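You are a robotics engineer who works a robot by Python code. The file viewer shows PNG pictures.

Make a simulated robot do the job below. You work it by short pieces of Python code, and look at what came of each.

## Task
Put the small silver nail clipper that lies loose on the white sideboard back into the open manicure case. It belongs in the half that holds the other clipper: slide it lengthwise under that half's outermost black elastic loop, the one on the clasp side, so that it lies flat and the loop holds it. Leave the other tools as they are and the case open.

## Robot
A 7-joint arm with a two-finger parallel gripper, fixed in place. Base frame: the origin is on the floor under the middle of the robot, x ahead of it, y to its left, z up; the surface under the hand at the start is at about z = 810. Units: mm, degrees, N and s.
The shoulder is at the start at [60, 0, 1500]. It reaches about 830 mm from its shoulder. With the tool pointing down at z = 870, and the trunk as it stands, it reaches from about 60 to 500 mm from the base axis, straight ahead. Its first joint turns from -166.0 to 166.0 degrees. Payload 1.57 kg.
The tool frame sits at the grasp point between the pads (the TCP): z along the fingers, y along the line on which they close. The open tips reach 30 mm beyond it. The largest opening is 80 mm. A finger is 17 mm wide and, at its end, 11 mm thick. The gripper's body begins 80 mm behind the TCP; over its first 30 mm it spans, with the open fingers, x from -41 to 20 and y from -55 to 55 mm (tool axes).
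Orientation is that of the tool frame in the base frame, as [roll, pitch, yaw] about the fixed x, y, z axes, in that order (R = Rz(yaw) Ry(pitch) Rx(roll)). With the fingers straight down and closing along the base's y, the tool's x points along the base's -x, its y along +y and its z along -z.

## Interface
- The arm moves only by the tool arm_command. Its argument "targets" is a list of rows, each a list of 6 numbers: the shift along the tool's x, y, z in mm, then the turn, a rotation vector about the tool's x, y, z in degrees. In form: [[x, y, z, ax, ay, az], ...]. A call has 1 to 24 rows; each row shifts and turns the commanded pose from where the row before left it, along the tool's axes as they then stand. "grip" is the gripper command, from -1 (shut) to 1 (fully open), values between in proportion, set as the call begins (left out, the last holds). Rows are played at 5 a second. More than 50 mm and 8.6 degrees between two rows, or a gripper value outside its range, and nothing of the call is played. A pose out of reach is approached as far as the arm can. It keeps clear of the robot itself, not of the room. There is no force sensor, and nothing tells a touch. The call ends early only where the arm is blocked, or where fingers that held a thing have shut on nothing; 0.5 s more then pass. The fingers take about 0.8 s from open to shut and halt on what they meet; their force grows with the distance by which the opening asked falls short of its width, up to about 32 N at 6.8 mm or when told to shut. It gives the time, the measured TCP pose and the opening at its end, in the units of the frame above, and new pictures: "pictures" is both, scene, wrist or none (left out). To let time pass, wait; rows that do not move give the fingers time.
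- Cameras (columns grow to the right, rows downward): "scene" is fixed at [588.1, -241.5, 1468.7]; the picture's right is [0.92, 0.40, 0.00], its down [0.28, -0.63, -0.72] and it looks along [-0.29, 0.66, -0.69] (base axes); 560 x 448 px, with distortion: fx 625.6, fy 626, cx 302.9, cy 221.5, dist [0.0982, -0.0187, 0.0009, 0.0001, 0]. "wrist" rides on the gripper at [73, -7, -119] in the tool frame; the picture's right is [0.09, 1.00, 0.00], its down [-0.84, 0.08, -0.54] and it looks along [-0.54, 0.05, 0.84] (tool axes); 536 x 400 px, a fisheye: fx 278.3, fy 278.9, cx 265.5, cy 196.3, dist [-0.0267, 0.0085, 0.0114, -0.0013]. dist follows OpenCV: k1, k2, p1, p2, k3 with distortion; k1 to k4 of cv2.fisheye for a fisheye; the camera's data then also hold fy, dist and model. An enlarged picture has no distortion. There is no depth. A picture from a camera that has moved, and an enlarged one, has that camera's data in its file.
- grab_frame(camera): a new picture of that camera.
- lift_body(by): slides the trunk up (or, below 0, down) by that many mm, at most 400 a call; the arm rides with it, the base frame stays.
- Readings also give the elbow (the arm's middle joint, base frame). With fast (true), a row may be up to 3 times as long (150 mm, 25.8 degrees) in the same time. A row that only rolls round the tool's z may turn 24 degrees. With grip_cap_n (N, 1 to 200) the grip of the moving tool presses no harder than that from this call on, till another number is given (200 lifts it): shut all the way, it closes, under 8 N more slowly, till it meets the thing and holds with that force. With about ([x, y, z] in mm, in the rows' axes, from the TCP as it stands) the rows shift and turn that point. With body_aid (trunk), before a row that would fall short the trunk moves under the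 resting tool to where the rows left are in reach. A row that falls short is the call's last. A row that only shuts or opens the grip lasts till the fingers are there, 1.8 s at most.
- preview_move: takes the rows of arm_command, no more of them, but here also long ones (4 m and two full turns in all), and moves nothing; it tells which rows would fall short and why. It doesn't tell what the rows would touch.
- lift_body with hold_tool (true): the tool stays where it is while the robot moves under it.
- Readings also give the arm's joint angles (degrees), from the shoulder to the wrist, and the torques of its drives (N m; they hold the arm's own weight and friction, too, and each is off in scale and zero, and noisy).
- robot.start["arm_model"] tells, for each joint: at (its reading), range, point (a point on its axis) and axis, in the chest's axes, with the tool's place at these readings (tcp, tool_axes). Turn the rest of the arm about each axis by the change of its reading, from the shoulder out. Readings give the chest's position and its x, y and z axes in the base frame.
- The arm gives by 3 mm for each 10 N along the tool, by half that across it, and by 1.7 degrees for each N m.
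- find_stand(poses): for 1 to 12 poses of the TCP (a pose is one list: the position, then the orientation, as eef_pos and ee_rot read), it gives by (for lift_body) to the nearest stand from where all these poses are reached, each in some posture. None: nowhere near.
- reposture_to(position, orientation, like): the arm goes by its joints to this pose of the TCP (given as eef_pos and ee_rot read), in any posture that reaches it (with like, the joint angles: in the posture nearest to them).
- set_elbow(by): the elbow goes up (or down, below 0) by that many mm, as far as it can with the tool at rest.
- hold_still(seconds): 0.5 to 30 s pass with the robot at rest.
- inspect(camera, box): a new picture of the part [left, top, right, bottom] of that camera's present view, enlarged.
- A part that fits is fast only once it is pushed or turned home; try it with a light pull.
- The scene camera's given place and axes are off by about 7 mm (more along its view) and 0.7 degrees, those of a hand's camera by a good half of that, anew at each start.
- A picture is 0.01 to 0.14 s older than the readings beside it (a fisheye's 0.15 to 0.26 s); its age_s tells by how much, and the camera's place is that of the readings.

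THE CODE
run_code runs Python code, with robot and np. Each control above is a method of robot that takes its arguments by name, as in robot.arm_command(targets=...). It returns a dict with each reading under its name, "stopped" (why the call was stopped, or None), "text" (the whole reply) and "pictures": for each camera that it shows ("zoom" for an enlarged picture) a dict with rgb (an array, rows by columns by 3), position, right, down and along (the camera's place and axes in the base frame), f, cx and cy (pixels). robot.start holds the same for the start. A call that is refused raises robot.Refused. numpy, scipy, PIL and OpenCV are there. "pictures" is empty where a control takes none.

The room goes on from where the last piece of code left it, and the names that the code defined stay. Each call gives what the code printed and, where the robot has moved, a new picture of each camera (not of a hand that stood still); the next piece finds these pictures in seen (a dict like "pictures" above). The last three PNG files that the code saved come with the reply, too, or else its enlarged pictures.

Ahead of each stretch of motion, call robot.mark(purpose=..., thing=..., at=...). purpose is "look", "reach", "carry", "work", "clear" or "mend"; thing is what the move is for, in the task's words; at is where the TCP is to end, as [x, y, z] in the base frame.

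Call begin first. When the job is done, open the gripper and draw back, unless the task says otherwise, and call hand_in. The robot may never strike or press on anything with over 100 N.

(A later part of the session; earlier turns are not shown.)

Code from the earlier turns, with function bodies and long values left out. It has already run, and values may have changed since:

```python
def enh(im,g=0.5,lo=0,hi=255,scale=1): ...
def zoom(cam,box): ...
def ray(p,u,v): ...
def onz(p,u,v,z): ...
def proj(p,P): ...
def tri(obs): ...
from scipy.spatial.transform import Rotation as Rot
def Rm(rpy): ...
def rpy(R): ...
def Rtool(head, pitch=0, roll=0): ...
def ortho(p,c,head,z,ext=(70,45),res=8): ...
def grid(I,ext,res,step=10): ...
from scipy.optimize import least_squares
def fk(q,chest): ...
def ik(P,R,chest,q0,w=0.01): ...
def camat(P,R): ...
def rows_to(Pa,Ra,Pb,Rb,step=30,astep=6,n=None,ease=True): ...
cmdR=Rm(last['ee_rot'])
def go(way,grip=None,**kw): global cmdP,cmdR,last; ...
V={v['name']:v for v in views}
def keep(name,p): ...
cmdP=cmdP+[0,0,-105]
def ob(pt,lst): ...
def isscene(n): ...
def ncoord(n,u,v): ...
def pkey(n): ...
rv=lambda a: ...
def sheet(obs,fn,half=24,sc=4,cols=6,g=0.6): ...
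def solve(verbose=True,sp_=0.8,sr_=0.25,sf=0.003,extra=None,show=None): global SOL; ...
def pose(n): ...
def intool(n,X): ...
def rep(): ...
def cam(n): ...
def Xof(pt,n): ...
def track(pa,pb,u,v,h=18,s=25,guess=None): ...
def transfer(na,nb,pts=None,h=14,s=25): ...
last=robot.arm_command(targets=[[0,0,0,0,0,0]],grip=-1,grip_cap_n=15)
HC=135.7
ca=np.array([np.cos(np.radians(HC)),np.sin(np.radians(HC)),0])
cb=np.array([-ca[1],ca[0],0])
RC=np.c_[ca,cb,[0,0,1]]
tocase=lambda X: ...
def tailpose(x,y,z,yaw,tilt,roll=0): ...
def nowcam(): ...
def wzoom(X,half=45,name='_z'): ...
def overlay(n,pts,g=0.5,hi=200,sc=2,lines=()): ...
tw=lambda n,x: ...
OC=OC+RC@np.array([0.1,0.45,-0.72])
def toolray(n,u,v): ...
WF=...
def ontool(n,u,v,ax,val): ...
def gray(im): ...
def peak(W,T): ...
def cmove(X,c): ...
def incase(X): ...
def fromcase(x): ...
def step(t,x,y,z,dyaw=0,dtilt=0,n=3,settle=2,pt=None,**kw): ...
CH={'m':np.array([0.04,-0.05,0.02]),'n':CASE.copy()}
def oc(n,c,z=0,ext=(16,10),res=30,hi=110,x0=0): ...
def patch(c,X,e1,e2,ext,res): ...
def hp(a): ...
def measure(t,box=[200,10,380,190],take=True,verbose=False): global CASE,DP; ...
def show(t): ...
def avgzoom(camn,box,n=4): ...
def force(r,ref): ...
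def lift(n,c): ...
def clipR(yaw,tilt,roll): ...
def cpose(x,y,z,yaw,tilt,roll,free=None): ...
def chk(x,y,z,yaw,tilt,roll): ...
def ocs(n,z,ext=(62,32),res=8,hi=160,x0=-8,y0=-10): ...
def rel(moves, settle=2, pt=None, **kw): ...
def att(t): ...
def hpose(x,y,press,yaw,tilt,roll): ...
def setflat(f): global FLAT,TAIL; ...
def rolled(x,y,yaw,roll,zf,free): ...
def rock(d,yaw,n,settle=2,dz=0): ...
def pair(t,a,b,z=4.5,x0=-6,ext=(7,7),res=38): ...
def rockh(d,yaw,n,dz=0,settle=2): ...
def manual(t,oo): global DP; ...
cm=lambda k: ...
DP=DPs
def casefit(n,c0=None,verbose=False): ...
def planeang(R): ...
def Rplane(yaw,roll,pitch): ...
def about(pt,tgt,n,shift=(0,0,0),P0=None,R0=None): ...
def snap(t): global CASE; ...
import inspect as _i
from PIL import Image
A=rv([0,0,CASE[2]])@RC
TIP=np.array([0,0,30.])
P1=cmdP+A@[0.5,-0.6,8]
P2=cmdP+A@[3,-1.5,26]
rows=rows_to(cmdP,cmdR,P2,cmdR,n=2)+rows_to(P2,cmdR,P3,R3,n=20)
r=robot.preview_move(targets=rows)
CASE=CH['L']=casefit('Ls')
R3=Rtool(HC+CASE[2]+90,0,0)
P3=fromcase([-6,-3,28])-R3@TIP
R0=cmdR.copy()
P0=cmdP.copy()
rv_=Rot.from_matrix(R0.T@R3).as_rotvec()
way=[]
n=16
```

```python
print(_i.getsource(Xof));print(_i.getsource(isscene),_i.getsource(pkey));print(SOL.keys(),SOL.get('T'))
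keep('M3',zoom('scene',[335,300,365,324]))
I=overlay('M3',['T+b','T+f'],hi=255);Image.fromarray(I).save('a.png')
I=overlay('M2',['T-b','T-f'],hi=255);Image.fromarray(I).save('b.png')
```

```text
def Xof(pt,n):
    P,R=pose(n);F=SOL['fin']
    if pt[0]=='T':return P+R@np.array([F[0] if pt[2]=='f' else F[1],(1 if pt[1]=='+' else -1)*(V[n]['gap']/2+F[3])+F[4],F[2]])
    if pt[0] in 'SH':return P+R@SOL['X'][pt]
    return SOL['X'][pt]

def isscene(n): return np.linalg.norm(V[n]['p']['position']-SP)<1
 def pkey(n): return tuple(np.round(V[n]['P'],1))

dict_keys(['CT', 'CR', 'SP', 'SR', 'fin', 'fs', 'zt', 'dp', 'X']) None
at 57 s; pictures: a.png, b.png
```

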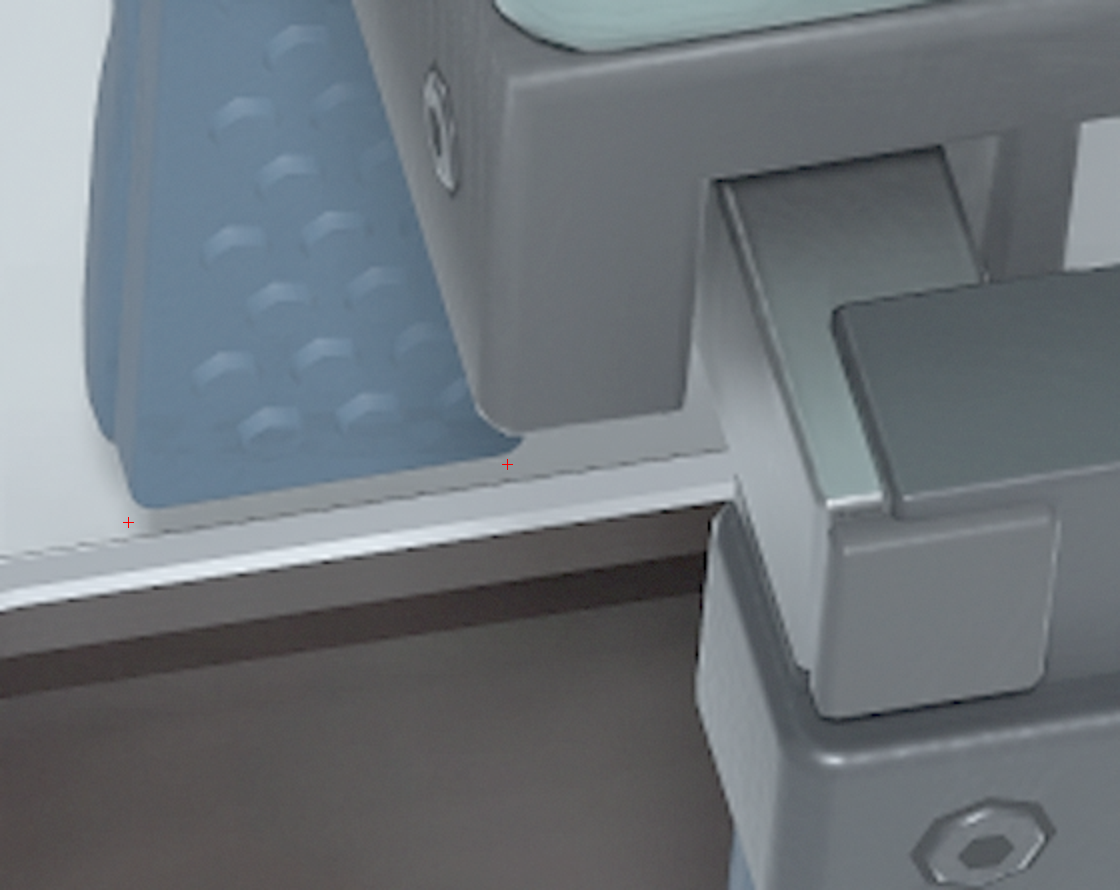

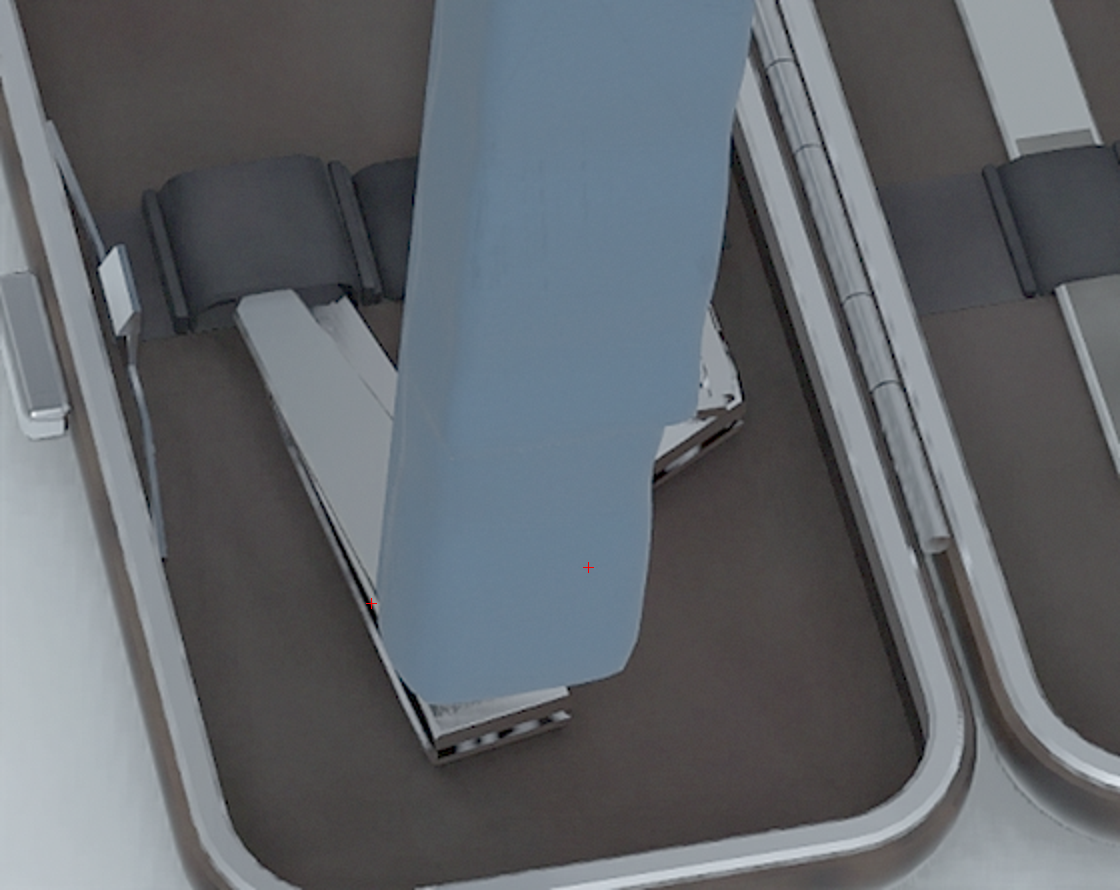

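```python
X_=SOL['X'];cmv=lambda k:cmove(X_[k],CASE)
manual('M',[('Mw','spot',349,288),('Mw',cmv('ohole'),615,672),('Mw',cmv('obump'),448,666),('Mw',cmv('opin'),415,668),('Mw',cmv('ball'),276,865),('M1',cmv('obump'),671,878),('M1',cmv('opin'),598,876),('M1',cmv('ohole'),1052,884),('M3','T+f',140,510),('M3','T+b',520,450)])
print(SOL['fin'])
for s in(-1,1):print([incase(tw('Mw',[x,s*y,30])) for x in(8.3,-8.3) for y in(39.2,50.2)])
print('cam',incase(cam('Mw')['position']))
f2=lambda n,u,v,z:incase(onz(cam(n),(u-.5)/2,(v-.5)/2,OC[2]+z)) if onz.__code__.co_argcount==4 else incase(onz(cam(n),((u-.5)/2,(v-.5)/2),OC[2]+z))
print('head top',f2('M1',287,555,4.5),f2('M1',308,680,4.5),f2('M2',436,740,4.5),f2('M2',568,692,4.5))
print('head bottom',f2('M1',290,541,0.5),f2('M2',438,764,0.3),f2('M2',570,718,0.3))
Image.fromarray(oc('M1',CASE,z=4.5,ext=(38,20),res=16,hi=220,x0=-28)).save('a.png')
Image.fromarray(np.hstack([oc('M1',CASE,z=6,ext=(14,20),res=20,hi=220,x0=-52),oc('Ms',CASE,z=6,ext=(14,20),res=20,hi=220,x0=-52)])).save('b.png')
```

```text
M res [-0.6 -0.1  0.2  0.5 -0.7  1.5  0.4 -0.3 -1.1  0.  -0.2 -0.2  0.6 -0.5  2.   1.8  0.6 -0.1 -0.4 -0.3] dp [ 0.1   0.37  0.17  0.5  -0.37 -0.03] 
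finger [-23.7    3.57  25.95] true-cmd [-1.87 -1.04 -1.84]
[ 8.21 -7.97 29.98  0.84  0.02]
[array([-46.6 ,   3.44,  25.75]), array([-57.6 ,   3.38,  25.66]), array([-46.51, -13.16,  25.89]), array([-57.51, -13.21,  25.8 ])]
[array([31.8 ,  3.86, 26.44]), array([42.8 ,  3.92, 26.54]), array([ 31.89, -12.74,  26.58]), array([ 42.88, -12.68,  26.68])]
cam [-16.3   63.87 173.52]
head top [-46.46  -2.46   4.5 ] [-44.94 -13.05   4.5 ] [-46.94  -2.37   4.5 ] [-44.76 -12.97   4.5 ]
head bottom [-46.91  -2.82   0.5 ] [-46.45  -2.89   0.3 ] [-44.44 -13.5    0.3 ]
at 57 s; pictures: a.png, b.png
```

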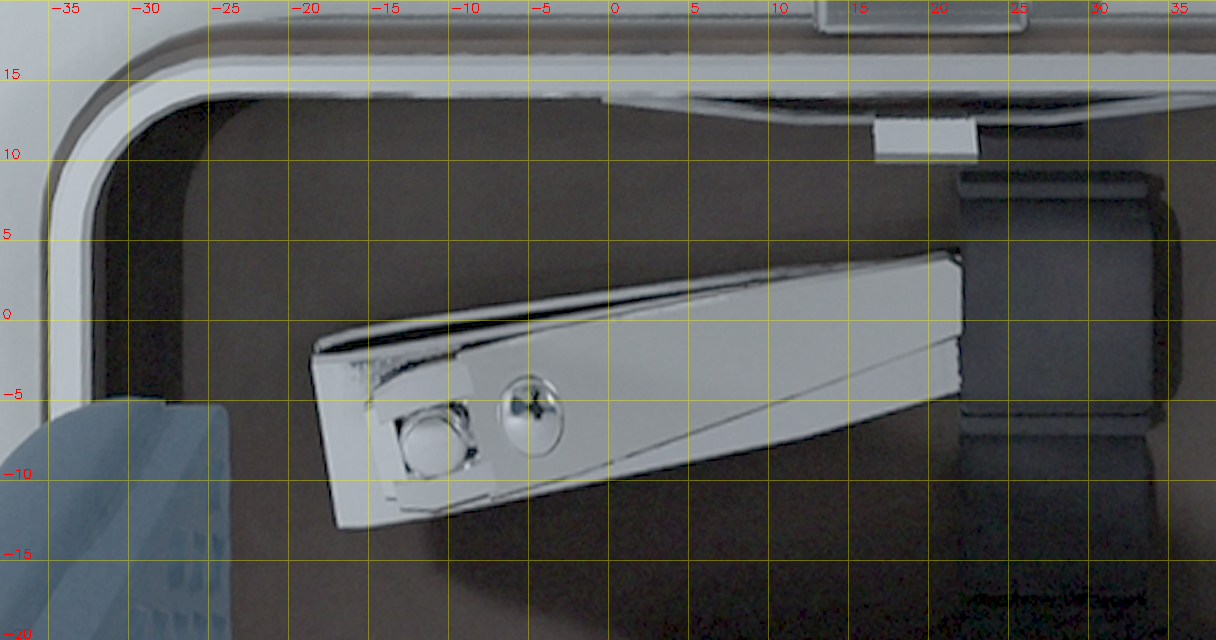

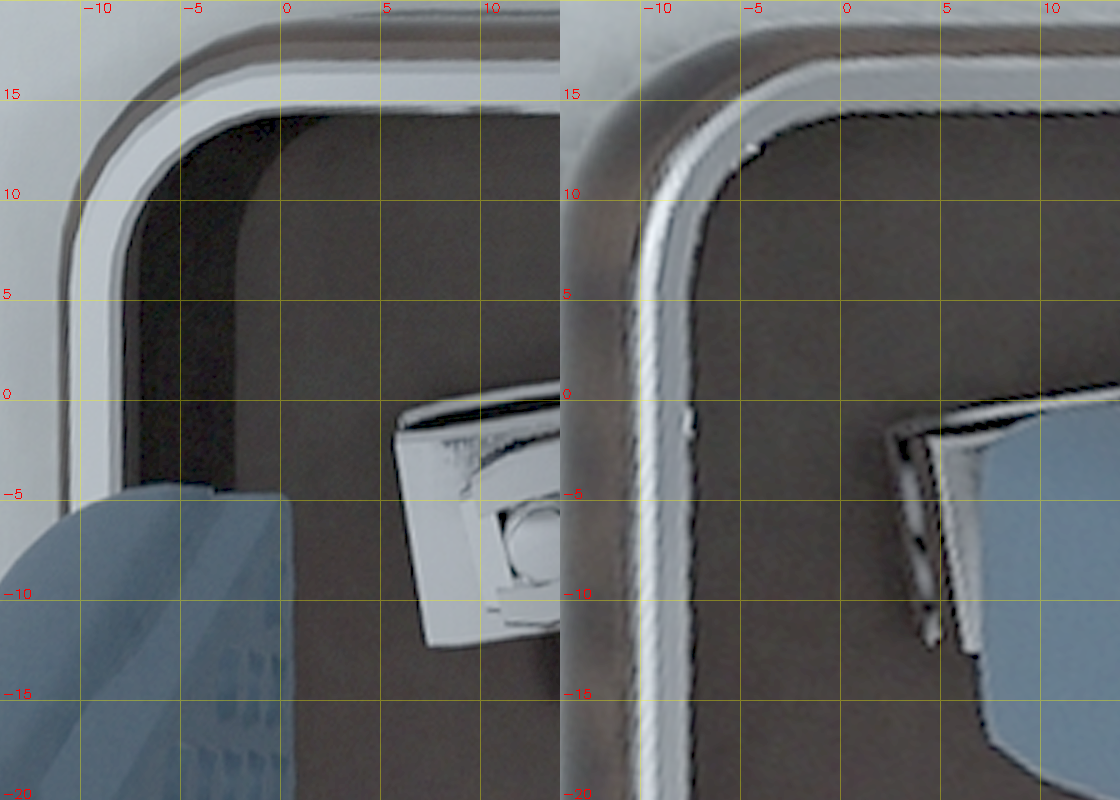

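```python
CH['M']=CASE.copy();CM=CASE.copy();DPM=DP.copy()
WF2=[(X_['spot'],0)]+[(X_[k],1) for k in('ohole','obump','opin','ball')]+[(WF[i][0],1) for i in(7,8,9,10,11)]+[(OC+RC@np.array(x),1) for x in([-57.5,12.5,6],[41.5,12.5,6],[-9,12.5,12])]
def meas2(t,take=True):
    global CASE,DP
    if take:
        keep(t+'w',zoom('wrist',[140,10,410,260]));keep(t+'s',zoom('scene',[325,325,415,415]));keep(t+'2',zoom('scene',[328,335,398,391]))
    k=pkey(t+'w');SOL['dp'][k]=DP.copy();n=t+'w';C0=casefit(t+'s');CASE=C0.copy()
    for it in range(3):
        oo=[]
        for X,c in WF2:
            Xn=cmove(X,CASE) if c else X;Xr=cmove(X,CM) if c else X;Rz=rv([0,0,c*CASE[2]]);Rr=rv([0,0,c*CM[2]])
            du,dv,s=peak(patch(cam(n),Xn,Rz@ca,Rz@cb,5 if it else 8,6),patch(cam('Mw'),Xr,Rr@ca,Rr@cb,4,6))
            if s>0.75:oo.append((X,c,proj(cam(n),Xn+Rz@(ca*du+cb*dv)/6)))
        def res(x):
            SOL['dp'][k]=x[:6];cs=cam(n)
            e=np.concatenate([proj(cs,cmove(X,x[6:]) if c else X)-uv for X,c,uv in oo])/0.4
            return np.r_[e/(1+(e/2)**2)**0.3,(x[:3]-DPM[:3])/1.5,(x[3:6]-DPM[3:])/0.25,(x[6:]-C0)/0.25]
        s=least_squares(res,np.r_[SOL['dp'][k],CASE]);SOL['dp'][k]=s.x[:6];CASE=s.x[6:]
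    DP=s.x[:6].copy();CH[t]=CASE.copy();g=V[n]['gap']/2;P,R=pose(n)
    print('n',len(oo),'rms',round(float(np.sqrt((s.fun[:-9]**2).mean())*0.4),2),'dp',DP,'case',CASE)
    print('B in',incase(tw(n,[0,-g,30])),'B out',incase(tw(n,[0,-g-11,30])),'A in',incase(tw(n,[0,g,30])),'A out',incase(tw(n,[0,g+11,30])),'tip true-cmd',(rv([0,0,CASE[2]])@RC).T@(P+R@TIP-V[n]['cmdP']-V[n]['cmdR']@TIP))
A=rv([0,0,CASE[2]])@RC
now=incase(tw('Mw',TIP));print(now)
R4=rv([0,0,1.2])@rv(A[:,1]*1.7)@cmdR
T4=cmdP+cmdR@TIP+A@(np.array([-8.2,-7.3,8.5])-now);P4=T4-R4@TIP
print('A-B dz',(R4@[0,89,0])[2])
robot.mark(purpose='reach',thing='small silver nail clipper',at=[float(a) for a in P4-[0,0,8]])
go([(P4,R4,dict(n=3)),(P4,R4,dict(n=2))])
meas2('N');wzoom(fromcase([-50,-5,4]),28,'N1')
enh(V['N1']['p']['rgb'],0.5,0,200,2).save('a.png');enh(V['N2']['p']['rgb'],0.6,0,200,2).save('b.png')
```

```text
[-7.36 -4.65 26.17]
A-B dz -2.640295723574858
time: 58.3
eef_pos: [465.6, 188.5, 852.8]
ee_rot: [-178.5, 0.2, -144.9]
finger_gap: 78.4
joint angles: [-49.9, 29.4, 33.9, 87.1, -18.5, -110.6, -22.6]
joint torques: [0.21, 9.34, -0.99, 4.51, 0.18, 0.15, 0.0]
elbow: [182.3, 121.4, 997.6]
joints allow a turn about the tool's z of: [220.0, -160.0]
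trunk travel left (down, up): [-620.0, 370.0]
chest position: [0.3, -0.2, 1244.6]
chest axes: [[1.0, 0.0, 0.0], [0.0, 1.0, 0.0], [0.0, 0.0, 1.0]]
stopped None err [ 1.11 -1.74 -1.03] [-0.2  -0.19  0.27]
Ns 7 [ 30.61   2.21 -11.59] 0.54
n 13 rms 0.1 dp [ 0.98  0.6  -0.17  0.51 -0.06  0.21] case [ 30.51   2.25 -11.77]
B in [-47.69  -7.9    9.9 ] B out [-58.68  -8.16  10.11] A in [30.68 -6.03  8.37] A out [41.67 -5.76  8.16] tip true-cmd [-1.81 -1.38 -1.2 ]
at 58 s; pictures: scene, wrist, a.png, b.png
```

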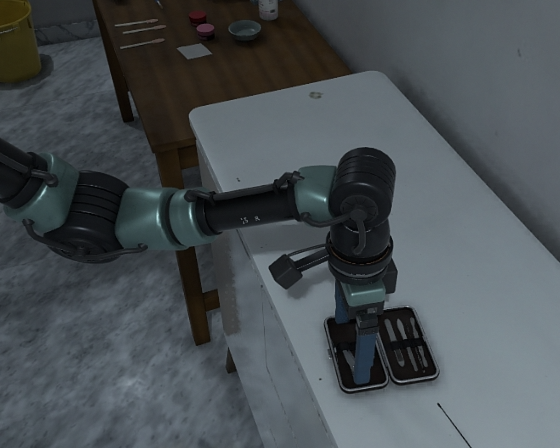

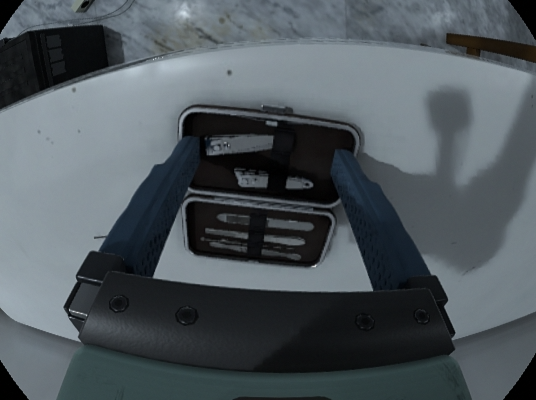

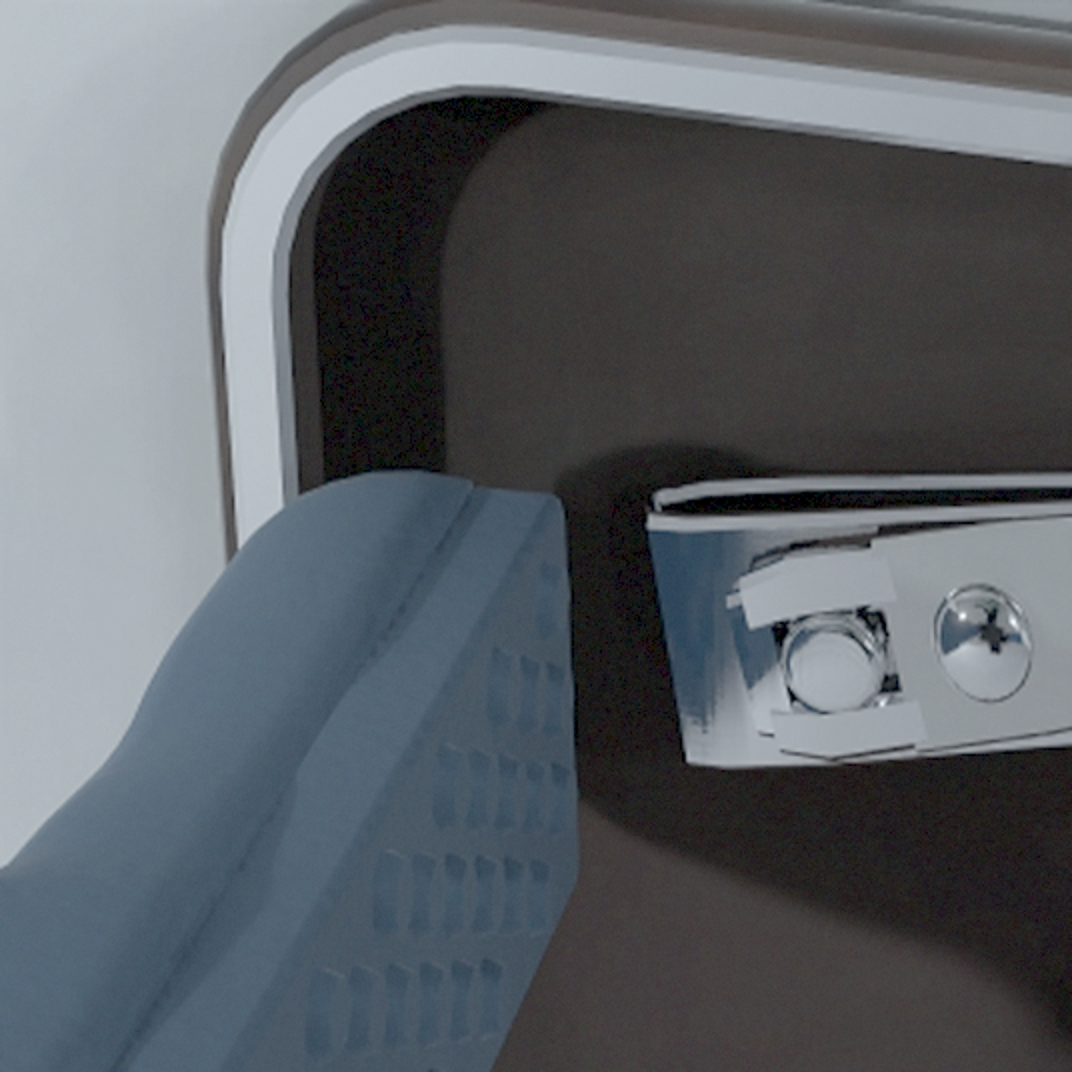

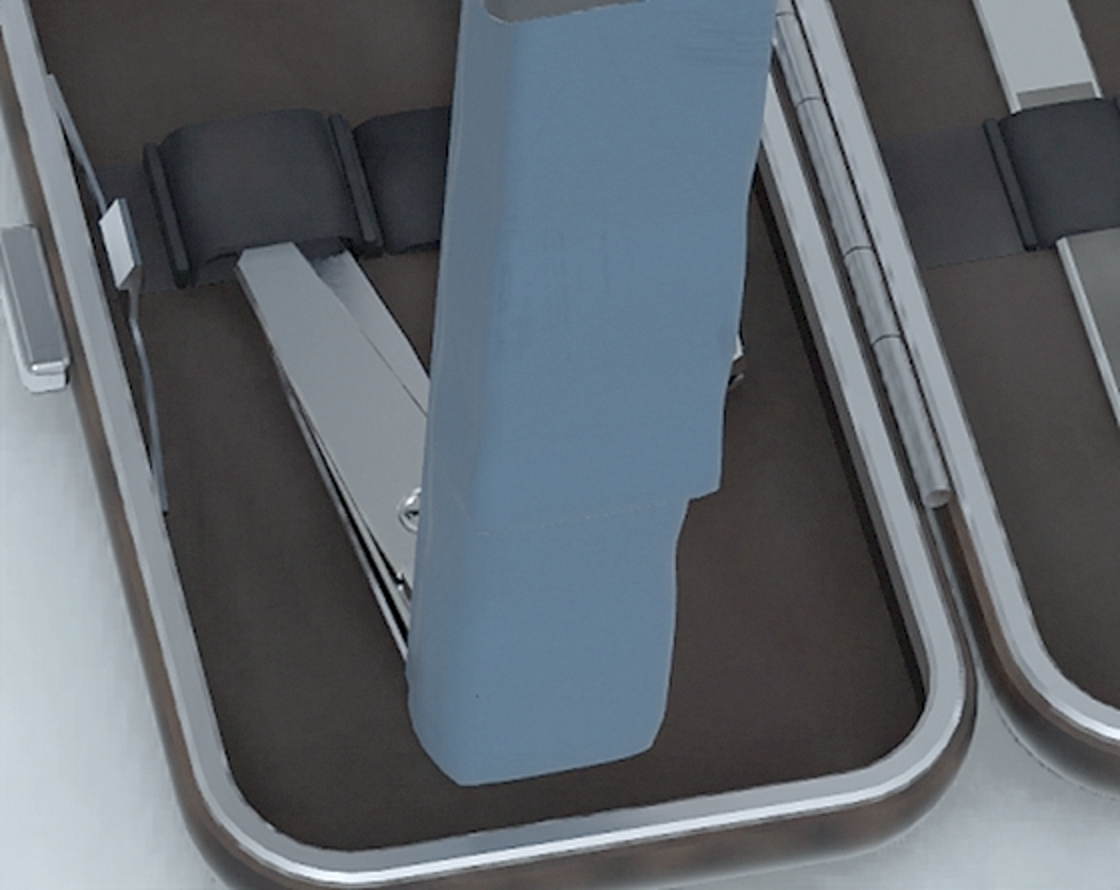

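```python
TREF=np.array(last['joint torques'])
def mv(d,dyaw=0,dtilt=0,n=2,settle=2,pt=None,pre=0,**kw):
    A=rv([0,0,CASE[2]])@RC;pt=TIP if pt is None else np.array(pt,float)
    R=rv([0,0,dyaw])@rv(A[:,1]*dtilt)@cmdR;P=cmdP+cmdR@pt+A@np.array(d,float)-R@pt
    return go(([(cmdP,cmdR,dict(n=pre))] if pre else [])+[(P,R,dict(n=n))]+([(P,R,dict(n=settle))] if settle else []),**kw)
mv([0,0,-10.6],dtilt=0.45,n=4)
meas2('O');wzoom(fromcase([-50,-5,4]),28,'O1');print(force(last,TREF))
enh(V['O1']['p']['rgb'],0.5,0,200,2).save('a.png');enh(V['O2']['p']['rgb'],0.6,0,200,2).save('b.png');enh(V['Ow']['p']['rgb'],0.5,0,200,2).save('c.png')
```

```text
time: 59.6
eef_pos: [465.9, 189.3, 843.4]
ee_rot: [-178.4, 0.1, -144.1]
finger_gap: 78.4
joint angles: [-49.9, 28.9, 33.8, 86.0, -18.1, -109.2, -22.6]
joint torques: [1.17, 8.06, -0.48, 3.25, 0.02, 0.38, 0.0]
elbow: [177.8, 113.6, 994.7]
joints allow a turn about the tool's z of: [220.0, -160.0]
trunk travel left (down, up): [-620.0, 370.0]
chest position: [-0.1, -0.4, 1244.7]
chest axes: [[1.0, 0.0, 0.0004], [0.0, 1.0, 0.0002], [-0.0004, -0.0002, 1.0]]
stopped None err [ 1.54 -1.14  0.18] [-0.55 -0.13 -0.53]
Os 8 [ 30.65   2.21 -11.66] 0.8
n 13 rms 0.11 dp [ 0.56  0.84  0.77  0.49 -0.19  0.04] case [ 30.56   2.27 -11.69]
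B in [-46.9   -8.78   1.58] B out [-57.89  -9.14   1.83] A in [31.43 -6.16 -0.23] A out [42.42 -5.79 -0.48] tip true-cmd [-0.98 -1.87  0.94]
[-1.17 -0.3  -4.27]
at 60 s; pictures: scene, wrist, a.png, b.png, c.png
```

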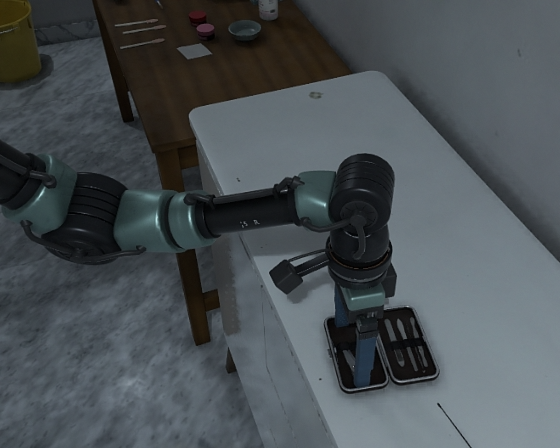

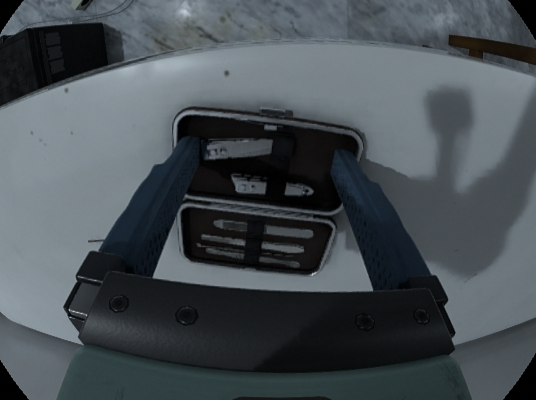

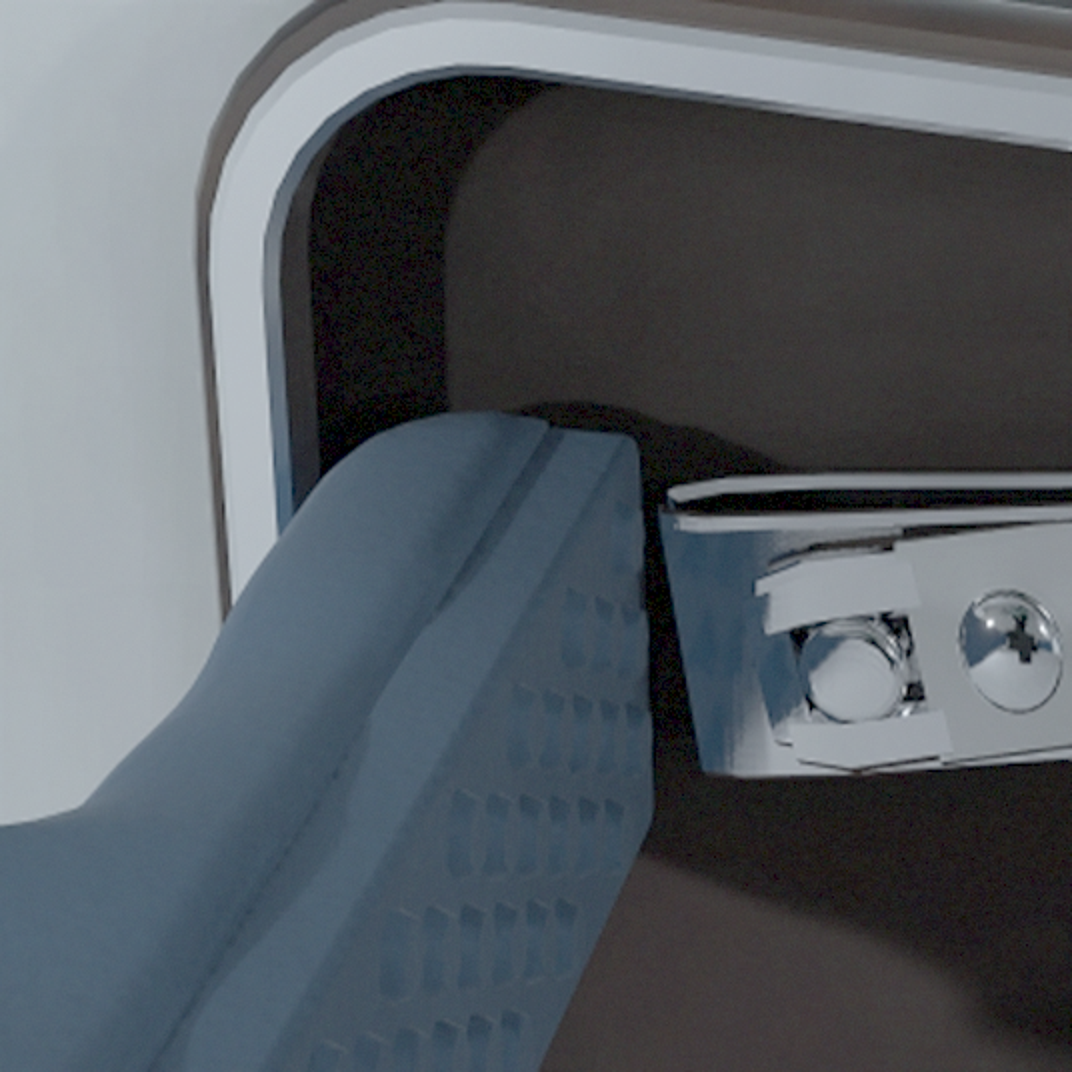

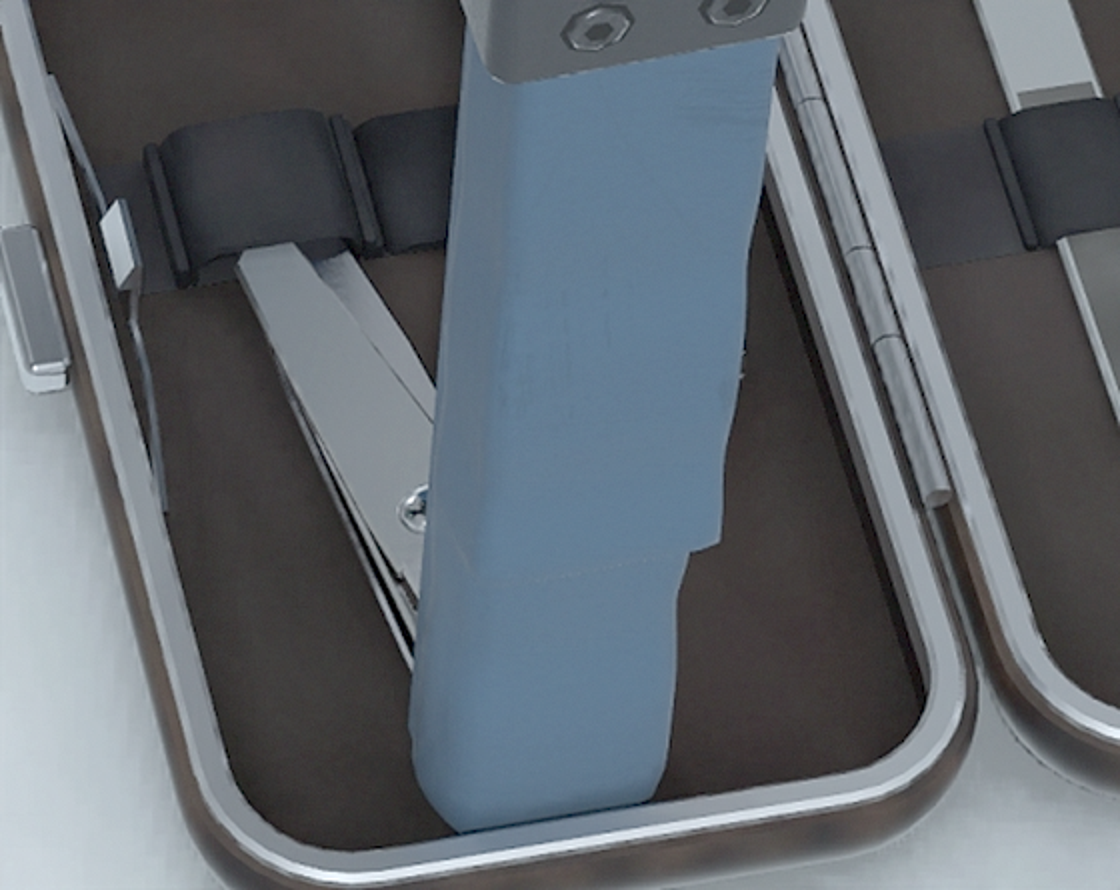

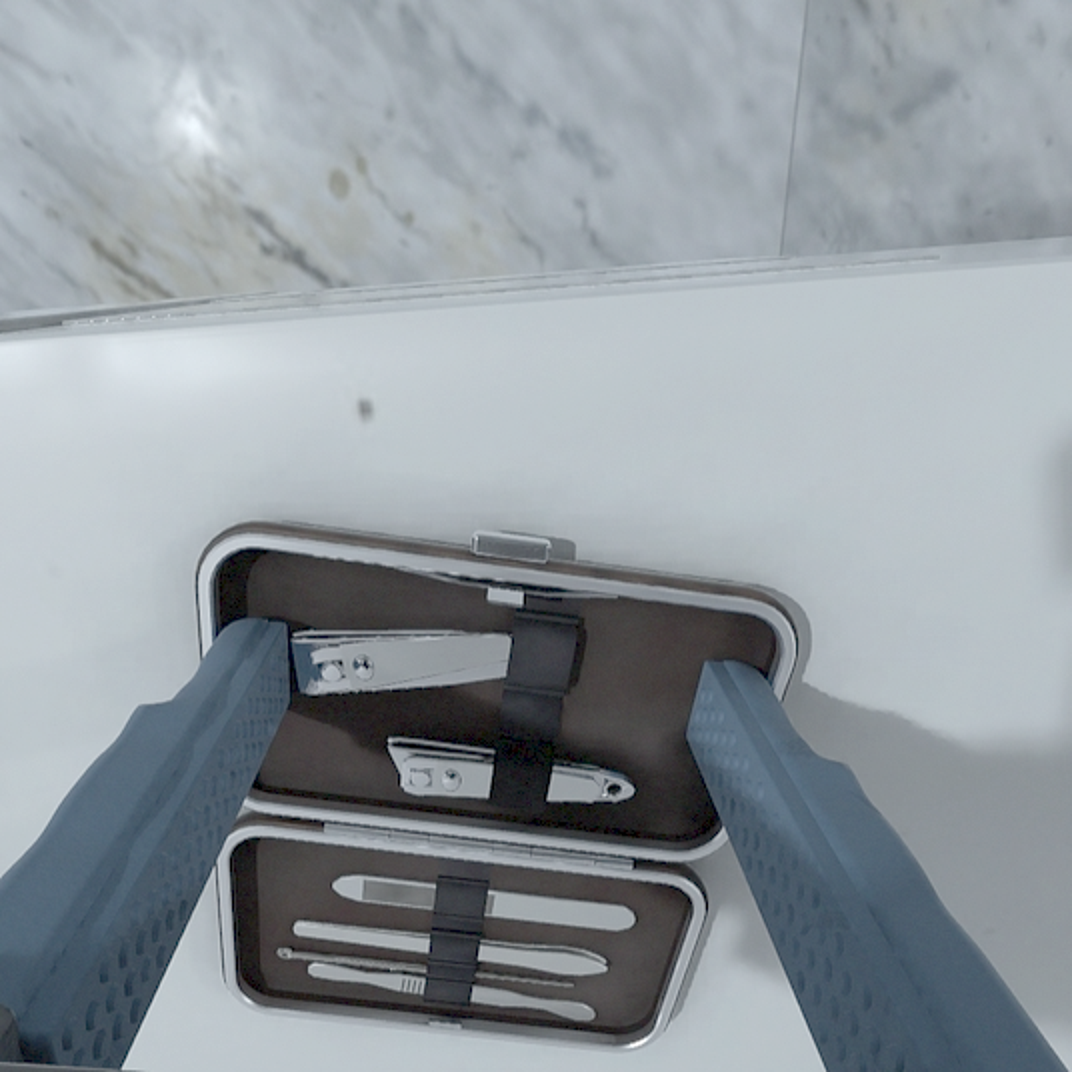

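```python
robot.mark(purpose='work',thing='small silver nail clipper',at=[float(a) for a in fromcase([2,-3,31])])
G=lambda g:g/40-1
mv([1.0,0,-1.2],dyaw=-1.8,dtilt=0.1,n=2,pt=[0,42,30],grip=G(73.5),grip_cap_n=7.5)
def look(t):
    meas2(t);wzoom(fromcase([-12,-2,3]),70,t+'1');print(force(last,TREF))
    Image.fromarray(oc(t+'1',CASE,z=4.5,ext=(42,18),res=15,hi=220,x0=-10)).save('a.png');enh(V[t+'2']['p']['rgb'],0.6,0,200,2).save('b.png')
look('P')
```

```text
time: 60.5
eef_pos: [464.7, 188.6, 844.3]
ee_rot: [-178.3, 0.2, -145.9]
finger_gap: 75.4
joint angles: [-50.3, 28.6, 34.1, 86.4, -18.3, -109.2, -20.8]
joint torques: [0.0, 7.8, -1.02, 2.81, 0.26, 0.28, 0.05]
elbow: [176.7, 118.7, 992.7]
joints allow a turn about the tool's z of: [220.0, -170.0]
trunk travel left (down, up): [-620.0, 370.0]
chest position: [-0.2, -0.5, 1244.7]
chest axes: [[1.0, 0.0, 0.0005], [0.0, 1.0, 0.0004], [-0.0005, -0.0004, 1.0]]
stopped None err [ 1.99 -1.99  2.21] [-0.55 -0.23 -0.53]
Ps 7 [ 29.41   2.48 -11.85] 0.59
n 13 rms 0.15 dp [ 0.63  1.04 -0.27  0.63 -0.12  0.09] case [ 29.32   2.53 -11.93]
B in [-43.89  -6.59   1.36] B out [-54.88  -6.67   1.59] A in [31.49 -6.05 -0.29] A out [42.49 -5.97 -0.53] tip true-cmd [-1.72 -2.01  1.93]
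[-0.07 -0.52 -5.05]
at 61 s; pictures: scene, wrist, a.png, b.png
```

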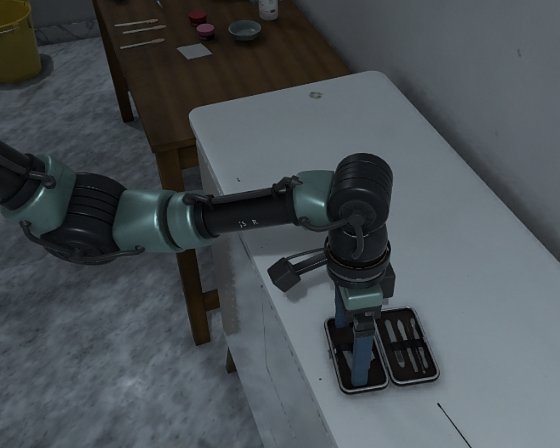

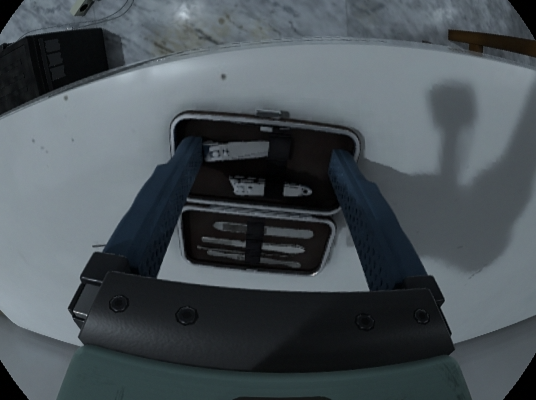

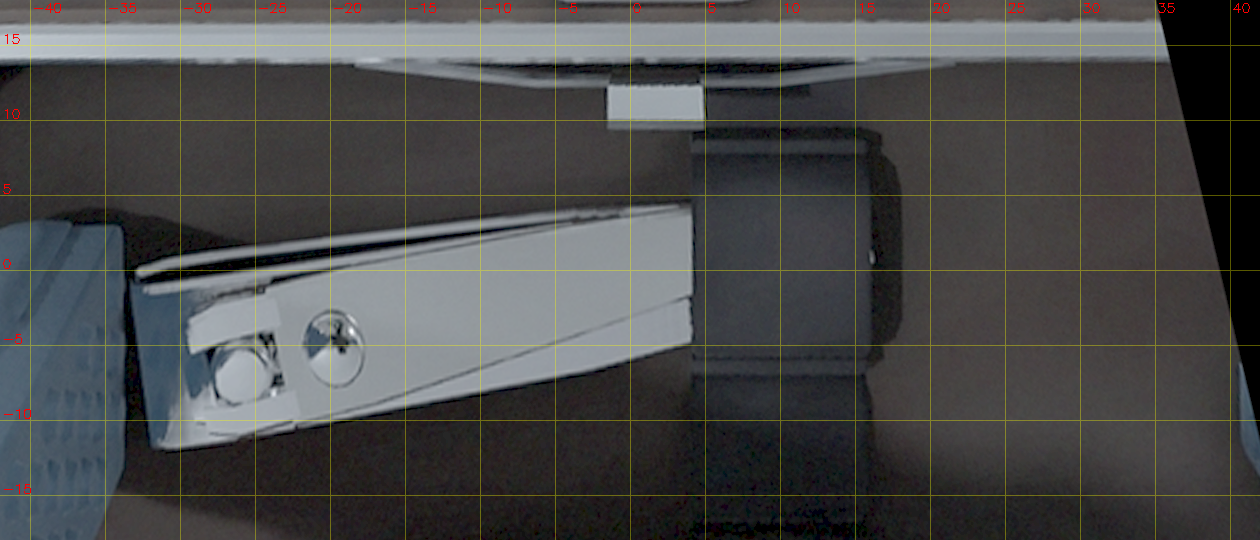

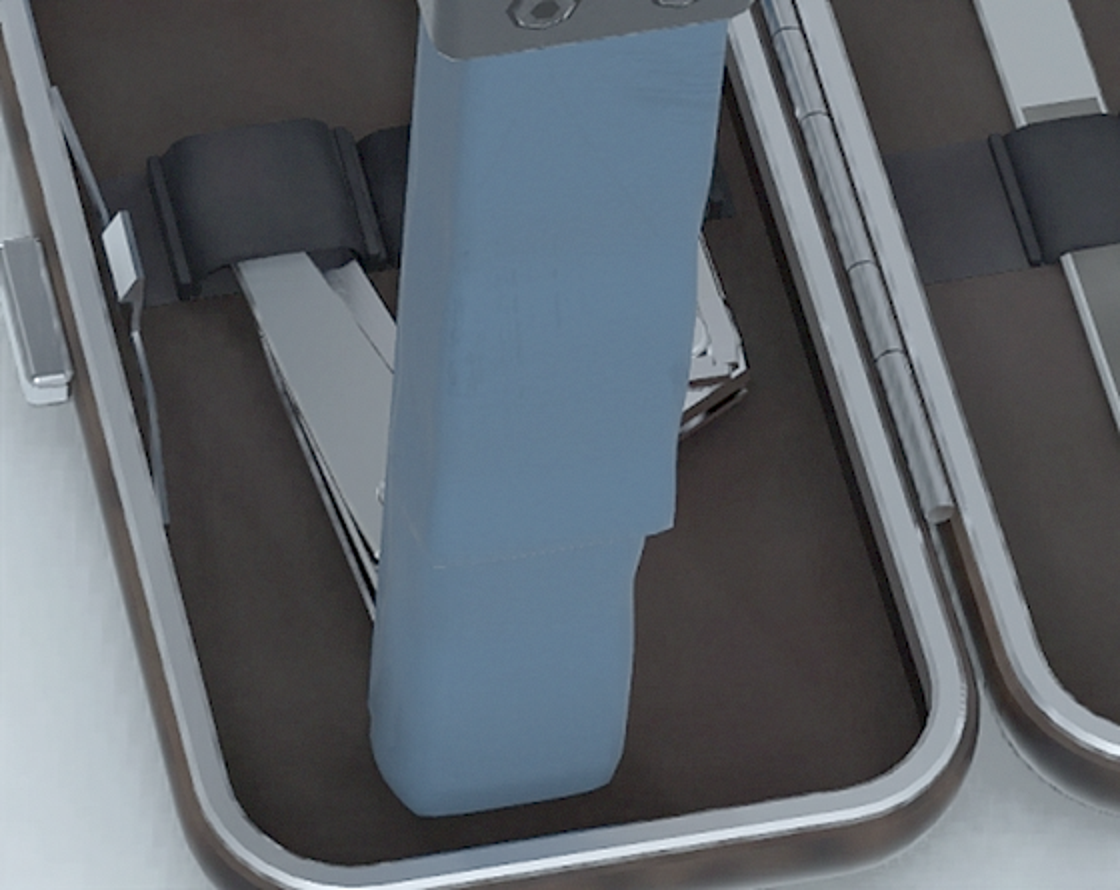

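```python
mv([0,0,0],dyaw=-3.0,n=2,pt=[0,42,30],grip=G(68.8))
look('Q')
```

```text
time: 61.4
eef_pos: [462.7, 191.2, 844.5]
ee_rot: [-178.4, 0.2, -148.6]
finger_gap: 69.5
joint angles: [-50.8, 28.4, 34.6, 86.9, -18.2, -109.3, -18.2]
joint torques: [1.44, 6.76, -0.38, 2.82, -0.3, 0.41, 0.07]
elbow: [176.9, 115.1, 997.4]
joints allow a turn about the tool's z of: [220.0, -170.0]
trunk travel left (down, up): [-620.0, 370.0]
chest position: [-1.1, -0.8, 1244.9]
chest axes: [[1.0, 0.0, 0.0007], [0.0, 1.0, 0.0002], [-0.0007, -0.0002, 1.0]]
stopped None err [1.8  1.75 2.41] [-0.65 -0.24 -0.83]
Qs 8 [ 28.12   2.61 -12.17] 0.4
n 13 rms 0.19 dp [ 0.65 -1.19 -0.58  0.64 -0.15  0.15] case [ 28.09   2.61 -12.3 ]
B in [-38.21  -3.57   1.11] B out [-49.21  -3.21   1.33] A in [31.23 -5.84 -0.26] A out [42.23 -6.19 -0.48] tip true-cmd [-0.32 -2.75  1.82]
[-2.36  0.34 -6.26]
at 61 s; pictures: scene, wrist, a.png, b.png
```

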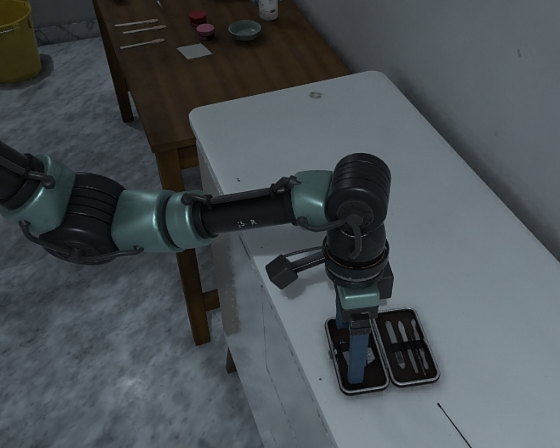

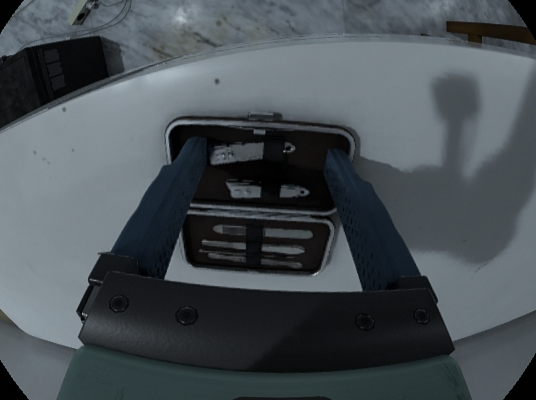

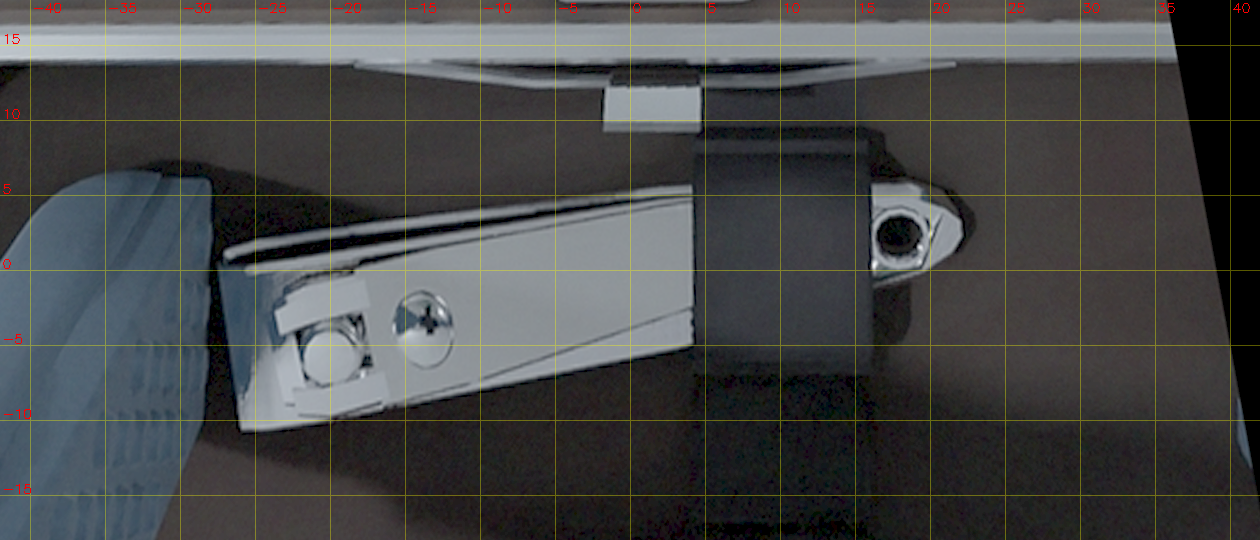

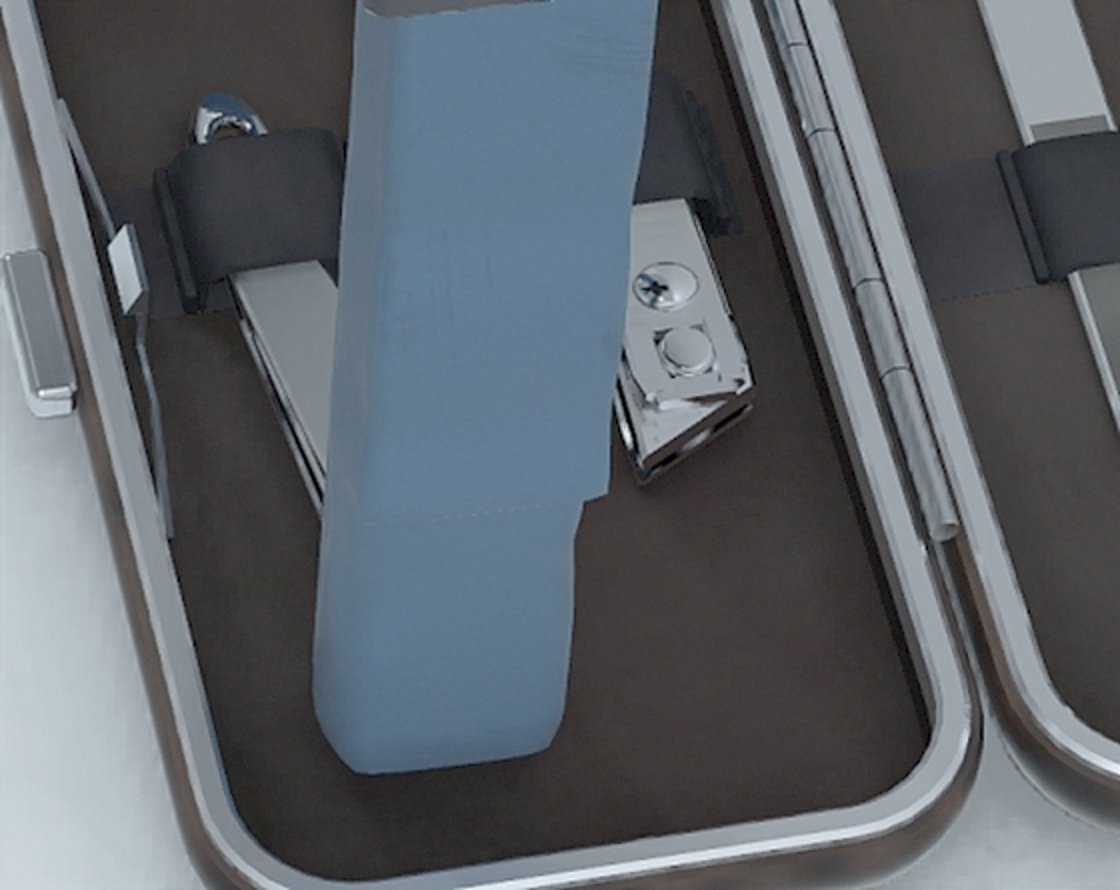

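```python
A=rv([0,0,CASE[2]])@RC;pt=np.array([-7,42,30.]);piv=cmdP+cmdR@pt;way=[]
for i,(rr,yy) in enumerate([(1.5,-0.6),(2,-1.9),(2,-3.2),(2,-4.3)]):
    R=rv([0,0,yy])@rv(A[:,0]*rr)@rv(A[:,1]*0.15)@cmdR;way.append((piv-R@pt,R,dict(n=1)))
way.append((way[-1][0],R,dict(n=2)))
go(way,grip=G(63.3),grip_cap_n=1.5)
look('R')
```

```text
time: 62.9
eef_pos: [460.8, 188.9, 844.5]
ee_rot: [-178.2, -2.0, -153.3]
finger_gap: 63.9
joint angles: [-50.6, 30.0, 35.0, 84.7, -20.0, -110.7, -14.1]
joint torques: [1.21, 7.21, -0.64, 2.91, -0.23, 0.2, 0.0]
elbow: [183.3, 119.8, 996.4]
joints allow a turn about the tool's z of: [210.0, -170.0]
trunk travel left (down, up): [-620.0, 370.0]
chest position: [-0.9, -0.7, 1244.9]
chest axes: [[1.0, 0.0, 0.0005], [0.0, 1.0, 0.0001], [-0.0005, -0.0001, 1.0]]
stopped None err [ 1.91 -0.17  2.01] [-0.68 -0.02 -0.44]
Rs 8 [ 25.32   3.74 -12.25] 0.65
n 13 rms 0.17 dp [ 0.75  0.03 -0.21  0.6  -0.03  0.19] case [ 25.32   3.63 -12.42]
B in [-32.18   1.81   1.52] B out [-43.11   3.02   1.76] A in [31.31 -5.25  0.09] A out [42.24 -6.47 -0.15] tip true-cmd [-0.98 -2.39  1.77]
[-1.58  1.06 -4.81]
at 63 s; pictures: scene, wrist, a.png, b.png
```

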